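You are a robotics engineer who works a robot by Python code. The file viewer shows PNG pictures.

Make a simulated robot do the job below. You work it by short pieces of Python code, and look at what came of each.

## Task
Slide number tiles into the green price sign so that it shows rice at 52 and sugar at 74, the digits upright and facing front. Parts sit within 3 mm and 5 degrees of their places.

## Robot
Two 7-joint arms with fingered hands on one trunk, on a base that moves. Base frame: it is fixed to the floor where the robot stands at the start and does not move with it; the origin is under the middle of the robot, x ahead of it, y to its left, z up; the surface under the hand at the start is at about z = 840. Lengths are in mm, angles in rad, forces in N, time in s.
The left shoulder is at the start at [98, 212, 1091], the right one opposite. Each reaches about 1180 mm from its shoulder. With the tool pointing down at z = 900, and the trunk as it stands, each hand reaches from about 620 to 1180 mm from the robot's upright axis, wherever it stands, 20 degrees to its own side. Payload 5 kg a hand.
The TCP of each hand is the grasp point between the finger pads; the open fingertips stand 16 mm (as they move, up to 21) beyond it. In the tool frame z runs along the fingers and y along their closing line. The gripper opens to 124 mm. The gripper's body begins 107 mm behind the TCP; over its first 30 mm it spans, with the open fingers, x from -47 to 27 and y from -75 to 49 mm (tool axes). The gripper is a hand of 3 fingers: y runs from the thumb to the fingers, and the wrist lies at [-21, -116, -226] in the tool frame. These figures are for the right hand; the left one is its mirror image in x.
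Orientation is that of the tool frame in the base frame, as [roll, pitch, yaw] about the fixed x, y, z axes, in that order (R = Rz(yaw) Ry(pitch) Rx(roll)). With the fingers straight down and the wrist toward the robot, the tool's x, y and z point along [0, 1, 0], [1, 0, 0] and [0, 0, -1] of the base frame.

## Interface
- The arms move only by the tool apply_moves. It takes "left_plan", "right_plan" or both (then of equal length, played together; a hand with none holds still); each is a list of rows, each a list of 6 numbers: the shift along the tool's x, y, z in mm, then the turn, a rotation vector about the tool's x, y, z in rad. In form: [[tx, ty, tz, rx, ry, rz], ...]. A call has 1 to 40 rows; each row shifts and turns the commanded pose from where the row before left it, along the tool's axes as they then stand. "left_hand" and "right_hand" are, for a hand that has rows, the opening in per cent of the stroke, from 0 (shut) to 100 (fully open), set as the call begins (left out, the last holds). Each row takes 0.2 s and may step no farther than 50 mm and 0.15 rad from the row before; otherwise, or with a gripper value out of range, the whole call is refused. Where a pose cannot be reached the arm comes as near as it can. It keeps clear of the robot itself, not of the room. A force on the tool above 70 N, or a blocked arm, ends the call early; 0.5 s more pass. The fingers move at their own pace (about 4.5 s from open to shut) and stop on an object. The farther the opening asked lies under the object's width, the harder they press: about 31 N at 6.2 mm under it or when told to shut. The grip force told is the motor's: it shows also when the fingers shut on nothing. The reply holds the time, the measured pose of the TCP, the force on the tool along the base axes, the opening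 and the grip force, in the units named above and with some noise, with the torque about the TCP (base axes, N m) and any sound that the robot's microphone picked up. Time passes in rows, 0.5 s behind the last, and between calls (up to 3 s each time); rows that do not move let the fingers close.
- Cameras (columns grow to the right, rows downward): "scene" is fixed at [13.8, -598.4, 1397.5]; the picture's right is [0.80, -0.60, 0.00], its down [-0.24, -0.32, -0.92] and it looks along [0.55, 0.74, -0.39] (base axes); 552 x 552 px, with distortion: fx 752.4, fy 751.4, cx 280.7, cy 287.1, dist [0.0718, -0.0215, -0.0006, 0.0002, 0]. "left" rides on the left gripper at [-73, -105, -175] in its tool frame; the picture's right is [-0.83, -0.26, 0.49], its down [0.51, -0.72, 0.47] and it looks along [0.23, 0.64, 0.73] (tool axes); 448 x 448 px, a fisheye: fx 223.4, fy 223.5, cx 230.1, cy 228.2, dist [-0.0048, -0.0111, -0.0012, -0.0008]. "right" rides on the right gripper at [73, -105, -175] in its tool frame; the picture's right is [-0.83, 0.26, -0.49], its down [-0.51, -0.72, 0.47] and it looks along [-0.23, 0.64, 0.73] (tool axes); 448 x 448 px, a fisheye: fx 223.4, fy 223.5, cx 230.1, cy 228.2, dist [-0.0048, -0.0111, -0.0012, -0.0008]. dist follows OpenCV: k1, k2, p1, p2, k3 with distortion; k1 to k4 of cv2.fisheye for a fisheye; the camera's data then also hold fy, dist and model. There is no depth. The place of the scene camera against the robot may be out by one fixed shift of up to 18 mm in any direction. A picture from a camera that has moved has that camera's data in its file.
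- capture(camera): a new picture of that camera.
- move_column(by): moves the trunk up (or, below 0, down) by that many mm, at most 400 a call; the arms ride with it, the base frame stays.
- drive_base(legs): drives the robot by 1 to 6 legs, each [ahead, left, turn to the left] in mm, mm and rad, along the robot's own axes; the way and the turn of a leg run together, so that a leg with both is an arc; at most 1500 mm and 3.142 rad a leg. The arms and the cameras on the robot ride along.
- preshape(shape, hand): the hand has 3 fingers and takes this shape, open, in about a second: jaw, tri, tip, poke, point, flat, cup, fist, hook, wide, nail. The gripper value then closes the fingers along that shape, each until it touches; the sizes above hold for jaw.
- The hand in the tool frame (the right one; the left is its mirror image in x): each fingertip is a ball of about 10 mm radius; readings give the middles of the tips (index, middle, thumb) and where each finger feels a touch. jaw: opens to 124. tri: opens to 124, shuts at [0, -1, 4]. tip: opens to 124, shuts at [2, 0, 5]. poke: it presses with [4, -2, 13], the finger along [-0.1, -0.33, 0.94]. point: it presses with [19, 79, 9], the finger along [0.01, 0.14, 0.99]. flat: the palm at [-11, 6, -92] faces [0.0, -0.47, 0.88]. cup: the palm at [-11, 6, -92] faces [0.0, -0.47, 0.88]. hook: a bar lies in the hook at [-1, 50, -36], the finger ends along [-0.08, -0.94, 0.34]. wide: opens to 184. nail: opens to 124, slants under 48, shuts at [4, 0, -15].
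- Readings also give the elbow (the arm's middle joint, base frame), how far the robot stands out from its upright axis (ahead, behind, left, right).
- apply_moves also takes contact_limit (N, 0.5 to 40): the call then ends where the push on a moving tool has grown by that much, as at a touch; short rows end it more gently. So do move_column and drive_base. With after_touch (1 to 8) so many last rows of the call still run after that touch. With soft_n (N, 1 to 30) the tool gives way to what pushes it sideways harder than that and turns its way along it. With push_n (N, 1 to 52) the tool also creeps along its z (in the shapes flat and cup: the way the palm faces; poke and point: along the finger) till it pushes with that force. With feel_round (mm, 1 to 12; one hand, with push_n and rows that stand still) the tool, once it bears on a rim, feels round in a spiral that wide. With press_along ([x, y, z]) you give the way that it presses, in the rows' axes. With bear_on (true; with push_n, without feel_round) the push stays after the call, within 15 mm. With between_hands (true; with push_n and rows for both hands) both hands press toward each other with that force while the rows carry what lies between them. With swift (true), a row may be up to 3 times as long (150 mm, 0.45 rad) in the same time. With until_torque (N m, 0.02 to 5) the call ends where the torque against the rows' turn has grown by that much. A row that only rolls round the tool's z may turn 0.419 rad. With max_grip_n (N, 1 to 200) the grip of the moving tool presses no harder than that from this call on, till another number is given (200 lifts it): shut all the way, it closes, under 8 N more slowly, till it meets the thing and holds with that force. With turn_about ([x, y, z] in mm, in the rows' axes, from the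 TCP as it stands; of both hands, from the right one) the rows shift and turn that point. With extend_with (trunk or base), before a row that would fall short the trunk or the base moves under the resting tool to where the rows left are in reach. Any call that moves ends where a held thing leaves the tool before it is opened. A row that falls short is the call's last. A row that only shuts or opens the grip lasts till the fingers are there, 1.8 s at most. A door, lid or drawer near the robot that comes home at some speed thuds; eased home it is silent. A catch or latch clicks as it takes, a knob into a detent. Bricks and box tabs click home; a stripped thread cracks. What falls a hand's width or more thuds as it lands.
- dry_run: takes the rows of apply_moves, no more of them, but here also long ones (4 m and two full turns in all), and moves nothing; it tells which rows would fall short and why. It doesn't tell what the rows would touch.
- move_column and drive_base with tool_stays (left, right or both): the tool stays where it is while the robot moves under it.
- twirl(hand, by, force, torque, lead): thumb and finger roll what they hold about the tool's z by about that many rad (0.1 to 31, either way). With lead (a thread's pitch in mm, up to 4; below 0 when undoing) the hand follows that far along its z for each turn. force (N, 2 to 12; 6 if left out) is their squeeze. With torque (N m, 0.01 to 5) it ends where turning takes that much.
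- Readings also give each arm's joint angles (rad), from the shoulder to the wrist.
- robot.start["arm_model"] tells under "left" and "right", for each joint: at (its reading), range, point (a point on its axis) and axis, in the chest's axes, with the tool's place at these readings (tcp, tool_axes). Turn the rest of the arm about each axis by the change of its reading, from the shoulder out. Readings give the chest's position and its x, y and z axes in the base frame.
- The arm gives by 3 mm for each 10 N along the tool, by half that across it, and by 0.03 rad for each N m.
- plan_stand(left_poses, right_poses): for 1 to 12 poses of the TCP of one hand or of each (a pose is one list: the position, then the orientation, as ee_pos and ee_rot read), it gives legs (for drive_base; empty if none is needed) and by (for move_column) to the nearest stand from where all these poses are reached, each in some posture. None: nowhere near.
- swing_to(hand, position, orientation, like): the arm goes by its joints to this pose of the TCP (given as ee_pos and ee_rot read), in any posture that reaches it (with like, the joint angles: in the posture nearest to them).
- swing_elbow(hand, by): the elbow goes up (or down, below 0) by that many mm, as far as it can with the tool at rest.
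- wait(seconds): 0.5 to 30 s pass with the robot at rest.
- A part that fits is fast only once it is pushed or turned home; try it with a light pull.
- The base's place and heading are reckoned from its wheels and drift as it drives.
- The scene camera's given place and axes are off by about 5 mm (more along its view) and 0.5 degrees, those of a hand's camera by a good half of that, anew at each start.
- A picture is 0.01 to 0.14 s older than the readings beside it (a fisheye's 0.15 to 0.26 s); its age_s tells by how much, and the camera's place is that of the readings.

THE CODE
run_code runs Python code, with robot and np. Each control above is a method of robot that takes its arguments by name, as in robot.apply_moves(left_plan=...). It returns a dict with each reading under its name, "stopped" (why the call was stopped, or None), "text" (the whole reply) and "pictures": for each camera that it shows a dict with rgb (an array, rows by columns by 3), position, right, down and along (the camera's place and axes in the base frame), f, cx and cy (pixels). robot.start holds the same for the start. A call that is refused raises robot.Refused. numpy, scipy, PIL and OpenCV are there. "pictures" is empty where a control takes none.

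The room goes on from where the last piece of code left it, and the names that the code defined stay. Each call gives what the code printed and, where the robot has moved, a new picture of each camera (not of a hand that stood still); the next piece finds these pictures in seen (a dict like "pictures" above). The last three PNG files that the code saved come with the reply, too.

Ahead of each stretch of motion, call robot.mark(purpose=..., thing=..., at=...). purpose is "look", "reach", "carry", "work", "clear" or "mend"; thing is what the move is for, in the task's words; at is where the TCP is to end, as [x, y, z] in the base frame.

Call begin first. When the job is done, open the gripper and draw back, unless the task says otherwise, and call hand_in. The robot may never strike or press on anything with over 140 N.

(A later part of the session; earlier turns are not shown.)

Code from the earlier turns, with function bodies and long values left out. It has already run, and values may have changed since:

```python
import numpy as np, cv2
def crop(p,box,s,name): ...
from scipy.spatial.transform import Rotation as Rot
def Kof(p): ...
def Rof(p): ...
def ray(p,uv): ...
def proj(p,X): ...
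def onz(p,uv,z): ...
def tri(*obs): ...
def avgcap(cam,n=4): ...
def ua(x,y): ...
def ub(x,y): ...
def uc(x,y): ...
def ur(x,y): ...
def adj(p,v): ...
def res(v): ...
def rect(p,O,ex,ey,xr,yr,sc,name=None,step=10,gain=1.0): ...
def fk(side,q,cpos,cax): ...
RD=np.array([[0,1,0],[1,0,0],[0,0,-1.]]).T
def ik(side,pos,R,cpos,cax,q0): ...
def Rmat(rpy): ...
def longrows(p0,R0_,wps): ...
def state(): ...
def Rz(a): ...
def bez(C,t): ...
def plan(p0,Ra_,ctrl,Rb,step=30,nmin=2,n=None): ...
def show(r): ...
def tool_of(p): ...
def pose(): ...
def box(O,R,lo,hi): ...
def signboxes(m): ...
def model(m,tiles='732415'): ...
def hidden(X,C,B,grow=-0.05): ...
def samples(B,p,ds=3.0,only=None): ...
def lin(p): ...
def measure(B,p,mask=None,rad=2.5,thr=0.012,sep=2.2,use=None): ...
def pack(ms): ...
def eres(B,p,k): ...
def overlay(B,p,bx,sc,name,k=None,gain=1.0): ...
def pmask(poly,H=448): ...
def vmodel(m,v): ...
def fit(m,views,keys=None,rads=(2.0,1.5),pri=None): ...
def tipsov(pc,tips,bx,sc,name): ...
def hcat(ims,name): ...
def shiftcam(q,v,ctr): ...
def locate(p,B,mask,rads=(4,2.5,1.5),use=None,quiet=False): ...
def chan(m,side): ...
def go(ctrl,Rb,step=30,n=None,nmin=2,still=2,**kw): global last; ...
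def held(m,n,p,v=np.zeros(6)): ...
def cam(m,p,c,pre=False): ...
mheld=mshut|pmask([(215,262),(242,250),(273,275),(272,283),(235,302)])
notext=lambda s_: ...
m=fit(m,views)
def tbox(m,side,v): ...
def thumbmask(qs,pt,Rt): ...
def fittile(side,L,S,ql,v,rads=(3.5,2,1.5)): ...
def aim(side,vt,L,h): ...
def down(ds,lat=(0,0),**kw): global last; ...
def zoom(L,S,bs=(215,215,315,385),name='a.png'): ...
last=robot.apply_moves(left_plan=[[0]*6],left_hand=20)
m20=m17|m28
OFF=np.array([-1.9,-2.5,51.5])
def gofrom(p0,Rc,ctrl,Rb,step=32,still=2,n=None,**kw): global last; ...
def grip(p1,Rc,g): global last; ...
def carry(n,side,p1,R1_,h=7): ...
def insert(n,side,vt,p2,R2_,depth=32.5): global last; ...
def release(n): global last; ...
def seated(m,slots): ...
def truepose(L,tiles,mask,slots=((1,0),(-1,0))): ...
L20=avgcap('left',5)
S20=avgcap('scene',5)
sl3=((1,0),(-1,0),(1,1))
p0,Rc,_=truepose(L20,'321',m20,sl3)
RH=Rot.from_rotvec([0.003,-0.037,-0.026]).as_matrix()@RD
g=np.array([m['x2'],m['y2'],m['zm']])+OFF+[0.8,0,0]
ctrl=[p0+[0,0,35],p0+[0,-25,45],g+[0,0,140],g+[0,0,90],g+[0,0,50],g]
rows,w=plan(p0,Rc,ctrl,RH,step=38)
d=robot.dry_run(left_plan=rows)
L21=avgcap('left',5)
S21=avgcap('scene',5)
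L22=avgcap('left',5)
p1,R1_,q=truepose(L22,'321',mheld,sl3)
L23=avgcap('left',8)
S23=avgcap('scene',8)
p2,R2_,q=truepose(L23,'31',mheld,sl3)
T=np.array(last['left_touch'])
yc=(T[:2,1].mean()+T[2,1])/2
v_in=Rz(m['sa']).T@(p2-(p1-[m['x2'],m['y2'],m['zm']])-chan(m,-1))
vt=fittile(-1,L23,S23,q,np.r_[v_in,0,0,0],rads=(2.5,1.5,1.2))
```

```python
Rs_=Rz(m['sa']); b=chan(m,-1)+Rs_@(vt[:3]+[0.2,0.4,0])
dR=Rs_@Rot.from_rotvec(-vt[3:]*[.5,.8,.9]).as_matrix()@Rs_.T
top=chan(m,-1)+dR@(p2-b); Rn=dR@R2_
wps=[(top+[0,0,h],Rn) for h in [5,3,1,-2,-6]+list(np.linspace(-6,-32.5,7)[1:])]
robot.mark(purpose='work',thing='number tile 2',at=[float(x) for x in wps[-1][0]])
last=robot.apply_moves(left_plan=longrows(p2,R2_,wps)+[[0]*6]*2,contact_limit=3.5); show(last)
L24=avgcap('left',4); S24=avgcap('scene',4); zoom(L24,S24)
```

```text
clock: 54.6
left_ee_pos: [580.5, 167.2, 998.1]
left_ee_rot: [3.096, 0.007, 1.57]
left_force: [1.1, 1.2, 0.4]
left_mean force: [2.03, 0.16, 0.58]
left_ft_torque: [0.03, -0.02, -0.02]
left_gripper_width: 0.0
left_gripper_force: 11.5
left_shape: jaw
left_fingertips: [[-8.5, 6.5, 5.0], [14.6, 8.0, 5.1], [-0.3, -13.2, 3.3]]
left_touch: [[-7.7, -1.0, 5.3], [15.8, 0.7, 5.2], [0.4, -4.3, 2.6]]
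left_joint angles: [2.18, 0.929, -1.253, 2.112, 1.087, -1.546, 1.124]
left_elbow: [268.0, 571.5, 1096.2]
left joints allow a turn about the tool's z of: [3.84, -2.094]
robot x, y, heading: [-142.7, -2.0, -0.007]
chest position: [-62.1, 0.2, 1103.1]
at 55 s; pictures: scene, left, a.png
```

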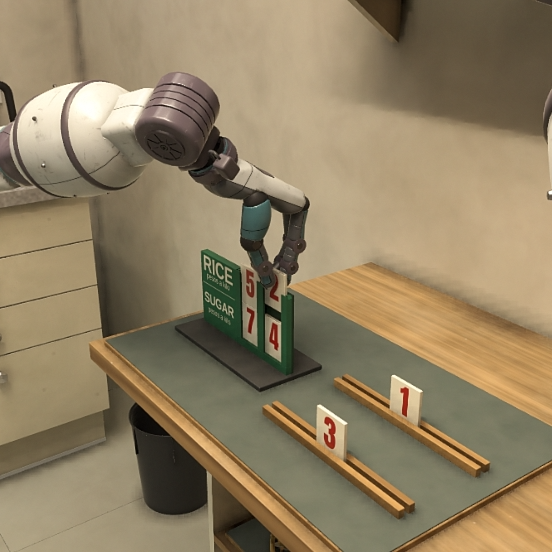

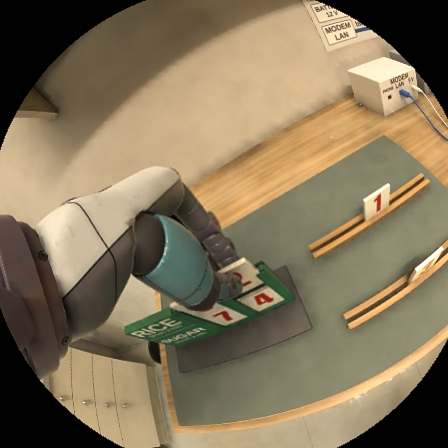

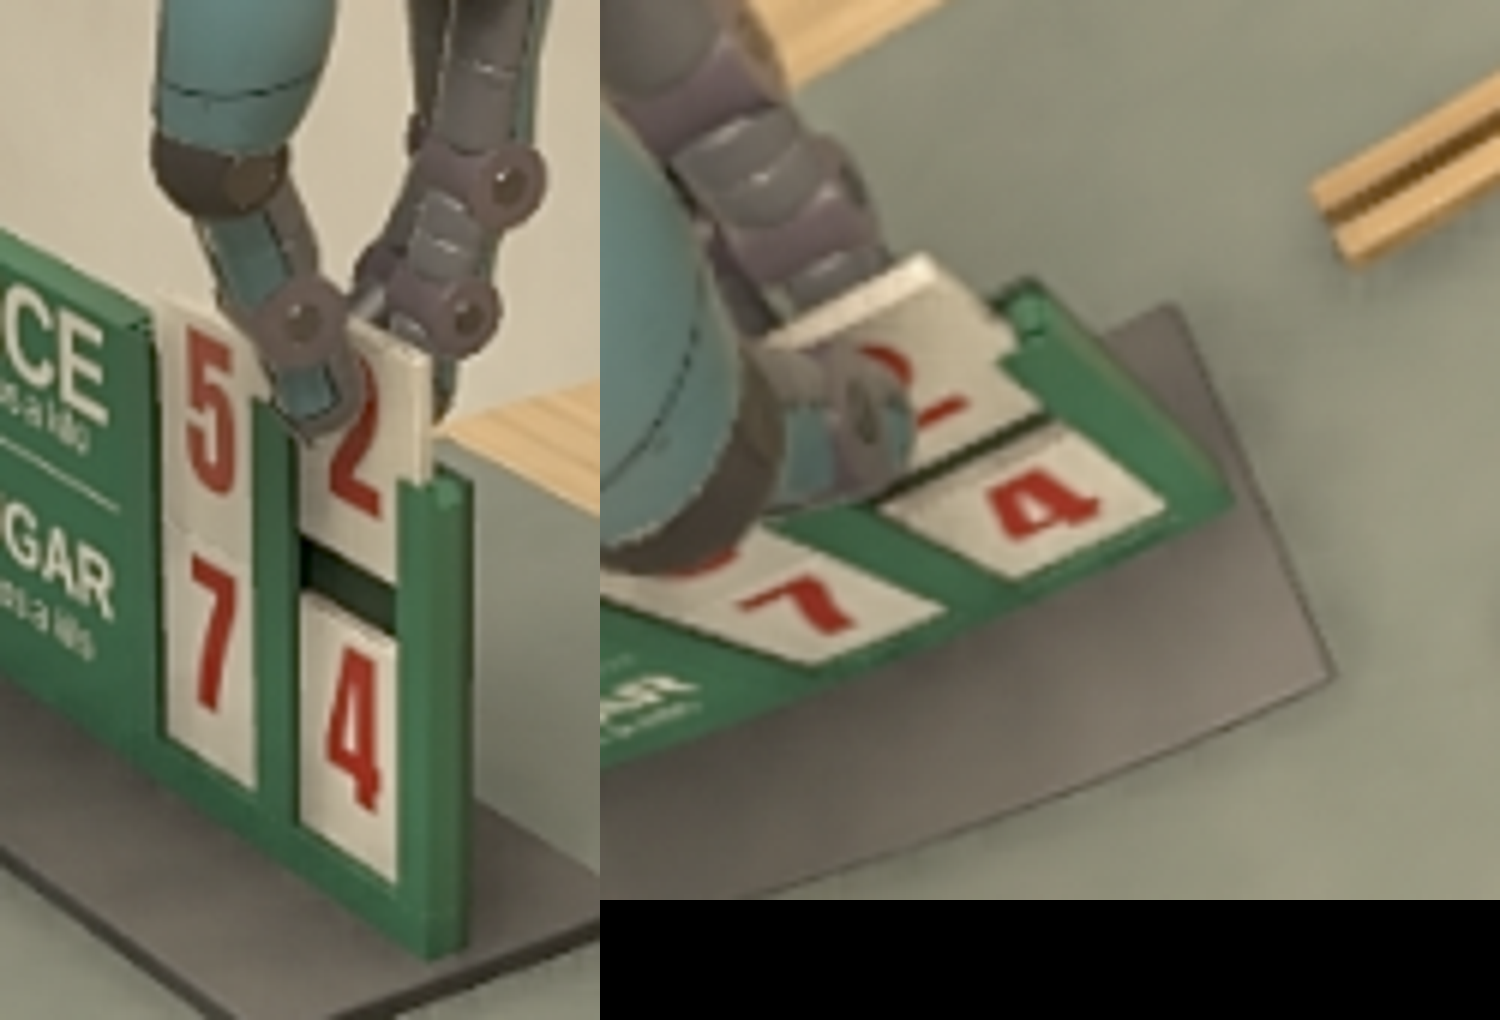

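```python
release('2')
L25=avgcap('left',4); S25=avgcap('scene',4); zoom(L25,S25)
```

```text
clock: 56.0
left_ee_pos: [578.6, 167.0, 997.5]
left_ee_rot: [3.099, 0.007, 1.571]
left_force: [-1.2, -0.3, 0.1]
left_mean force: [0.66, -0.1, 0.35]
left_ft_torque: [0.0, 0.03, 0.0]
left_gripper_width: 24.3
left_gripper_force: 0.1
left_shape: jaw
left_fingertips: [[-7.9, 22.6, 5.0], [16.4, 22.2, 5.5], [-0.6, -24.8, 4.1]]
left_joint angles: [2.18, 0.93, -1.253, 2.112, 1.087, -1.548, 1.126]
left_elbow: [268.0, 571.5, 1096.2]
left joints allow a turn about the tool's z of: [3.84, -2.094]
robot x, y, heading: [-142.7, -1.9, -0.007]
chest position: [-62.3, 0.3, 1103.1]
at 56 s; pictures: scene, left, a.png
```

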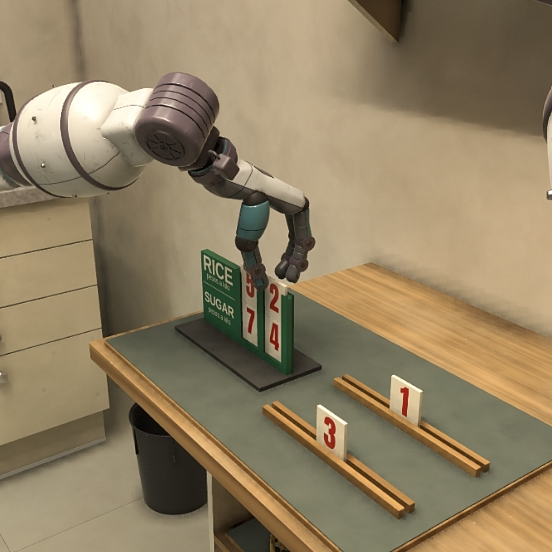

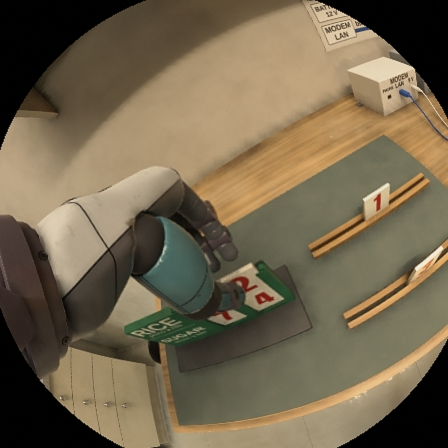

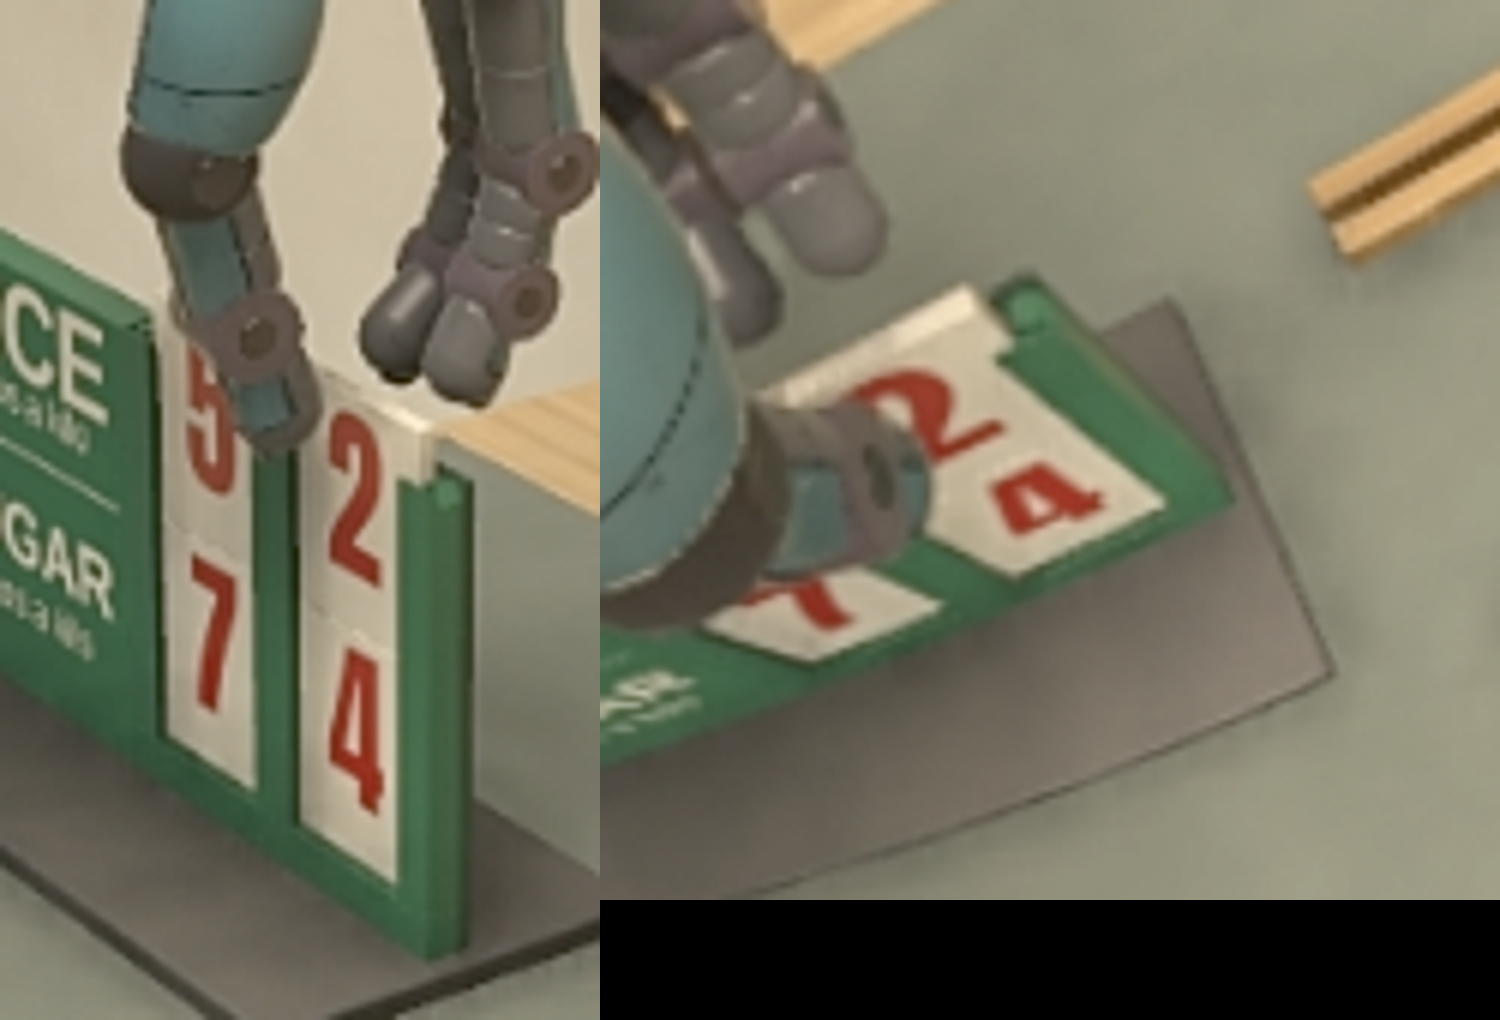

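```python
p0,Rc=pose(); e=p0+[-25,40,130]
robot.mark(purpose='clear',thing='green price sign',at=[float(x) for x in e])
gofrom(p0,Rc,[p0+[0,0,80],e],Rc,step=28,left_hand=70)
S26=avgcap('scene',8)
qs=cam(m,S26,'S'); Rs_=Rz(m['sa'])
rect(qs,np.array([m['sx'],m['sy'],0])+Rs_@[3,0,0],-Rs_[:,1],[0,0,1],(-175,85),(845,1005),5,'a.png',gain=1.2)
B=model(m,'31'); B.update(seated(m,((1,0),(-1,0),(1,1),(-1,1))))
overlay(B,qs,(165,240,500,530),3,'b.png')
```

```text
clock: 58.4
left_ee_pos: [557.4, 206.2, 1127.3]
left_ee_rot: [3.099, 0.007, 1.571]
left_force: [0.3, 0.2, -0.2]
left_mean force: [0.0, 0.02, 0.15]
left_ft_torque: [0.0, 0.02, 0.02]
left_gripper_width: 87.4
left_gripper_force: 0.1
left_shape: jaw
left_fingertips: [[-8.8, 53.3, 6.3], [16.3, 53.1, 5.0], [-0.8, -54.0, 3.7]]
left_joint angles: [2.347, 0.958, -1.152, 2.046, 1.29, -1.672, 1.014]
left_elbow: [249.1, 586.4, 1149.6]
left joints allow a turn about the tool's z of: [3.316, -1.571]
robot x, y, heading: [-142.7, -1.9, -0.007]
chest position: [-62.4, 0.3, 1103.4]
at 58 s; pictures: scene, left, a.png, b.png
```

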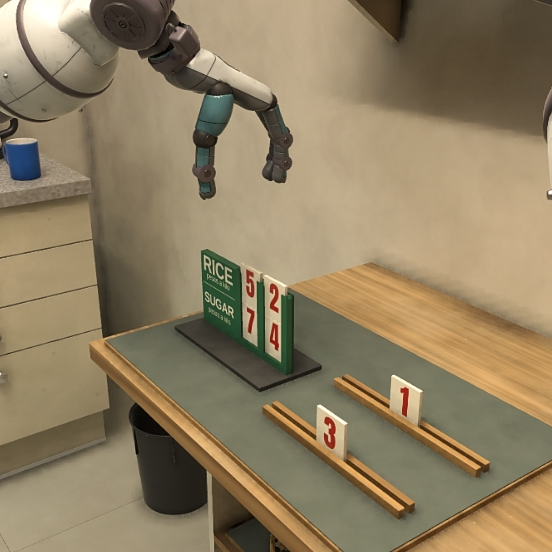

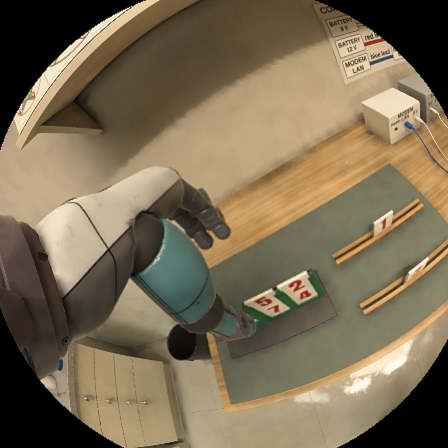

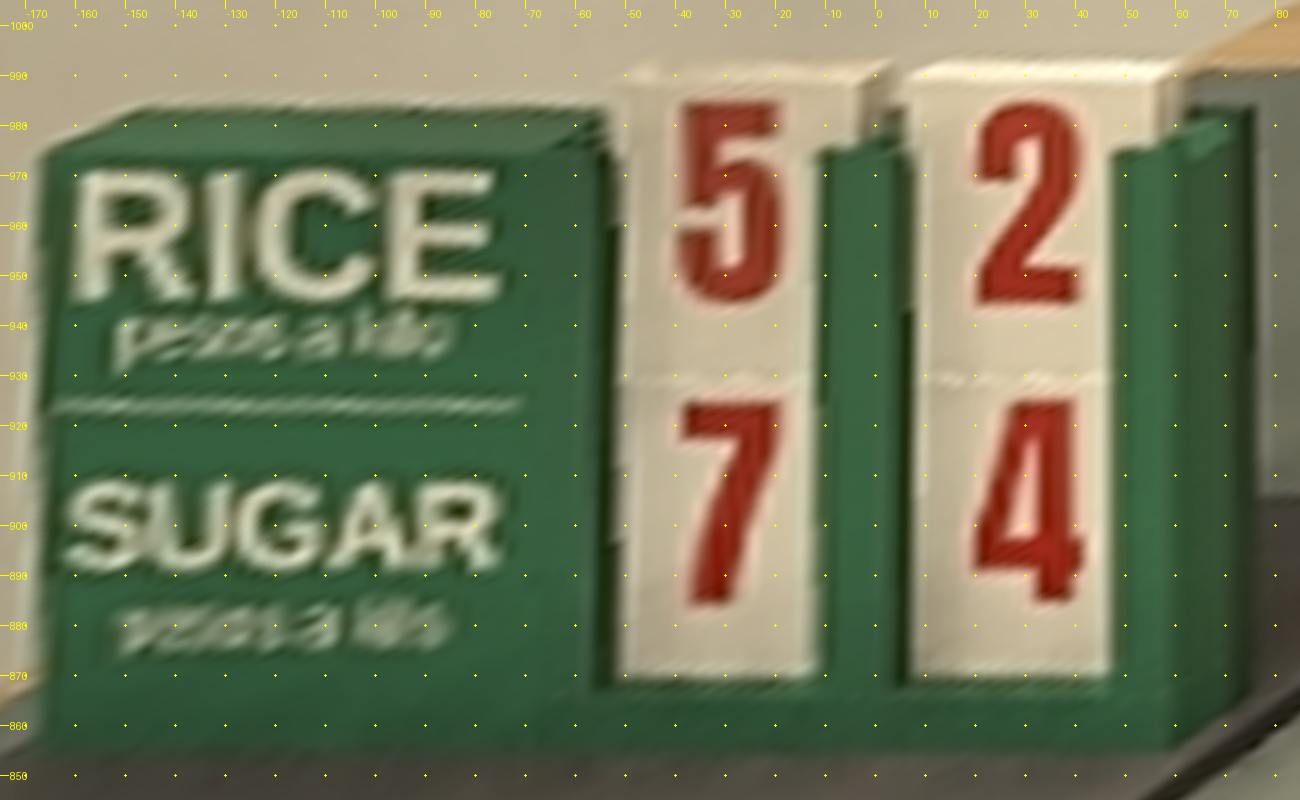

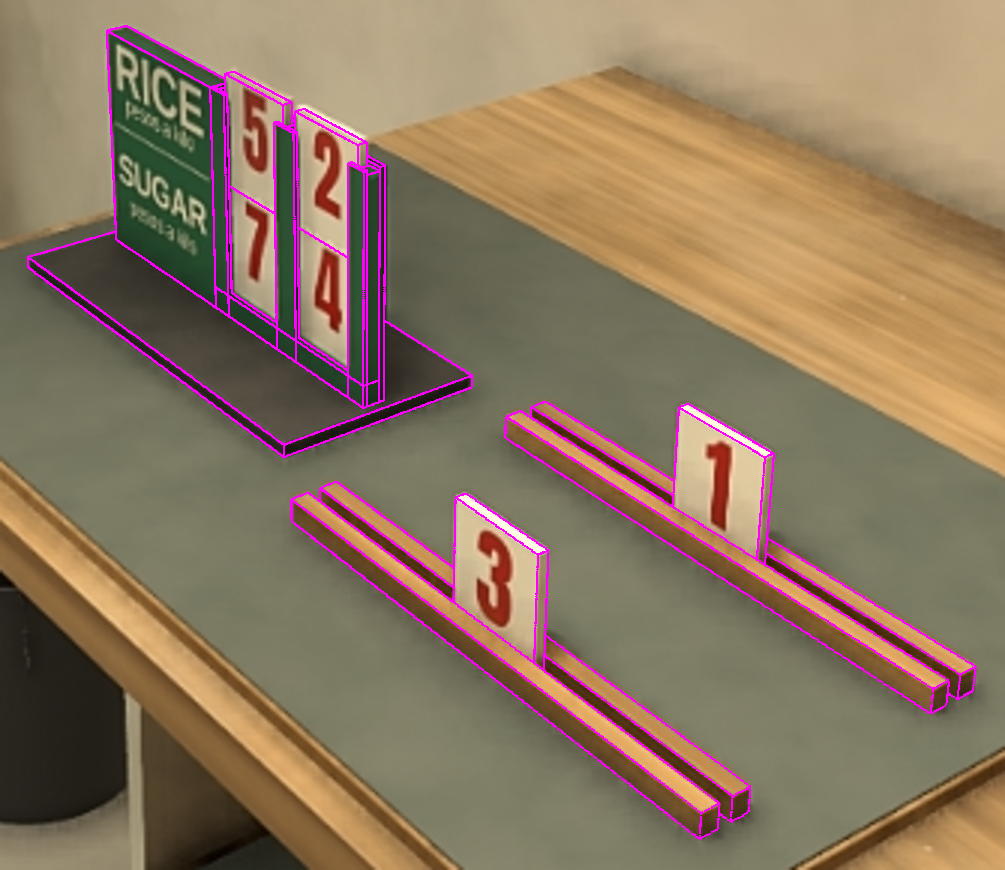

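Request:
hand_in()

```text
Handed in.
```

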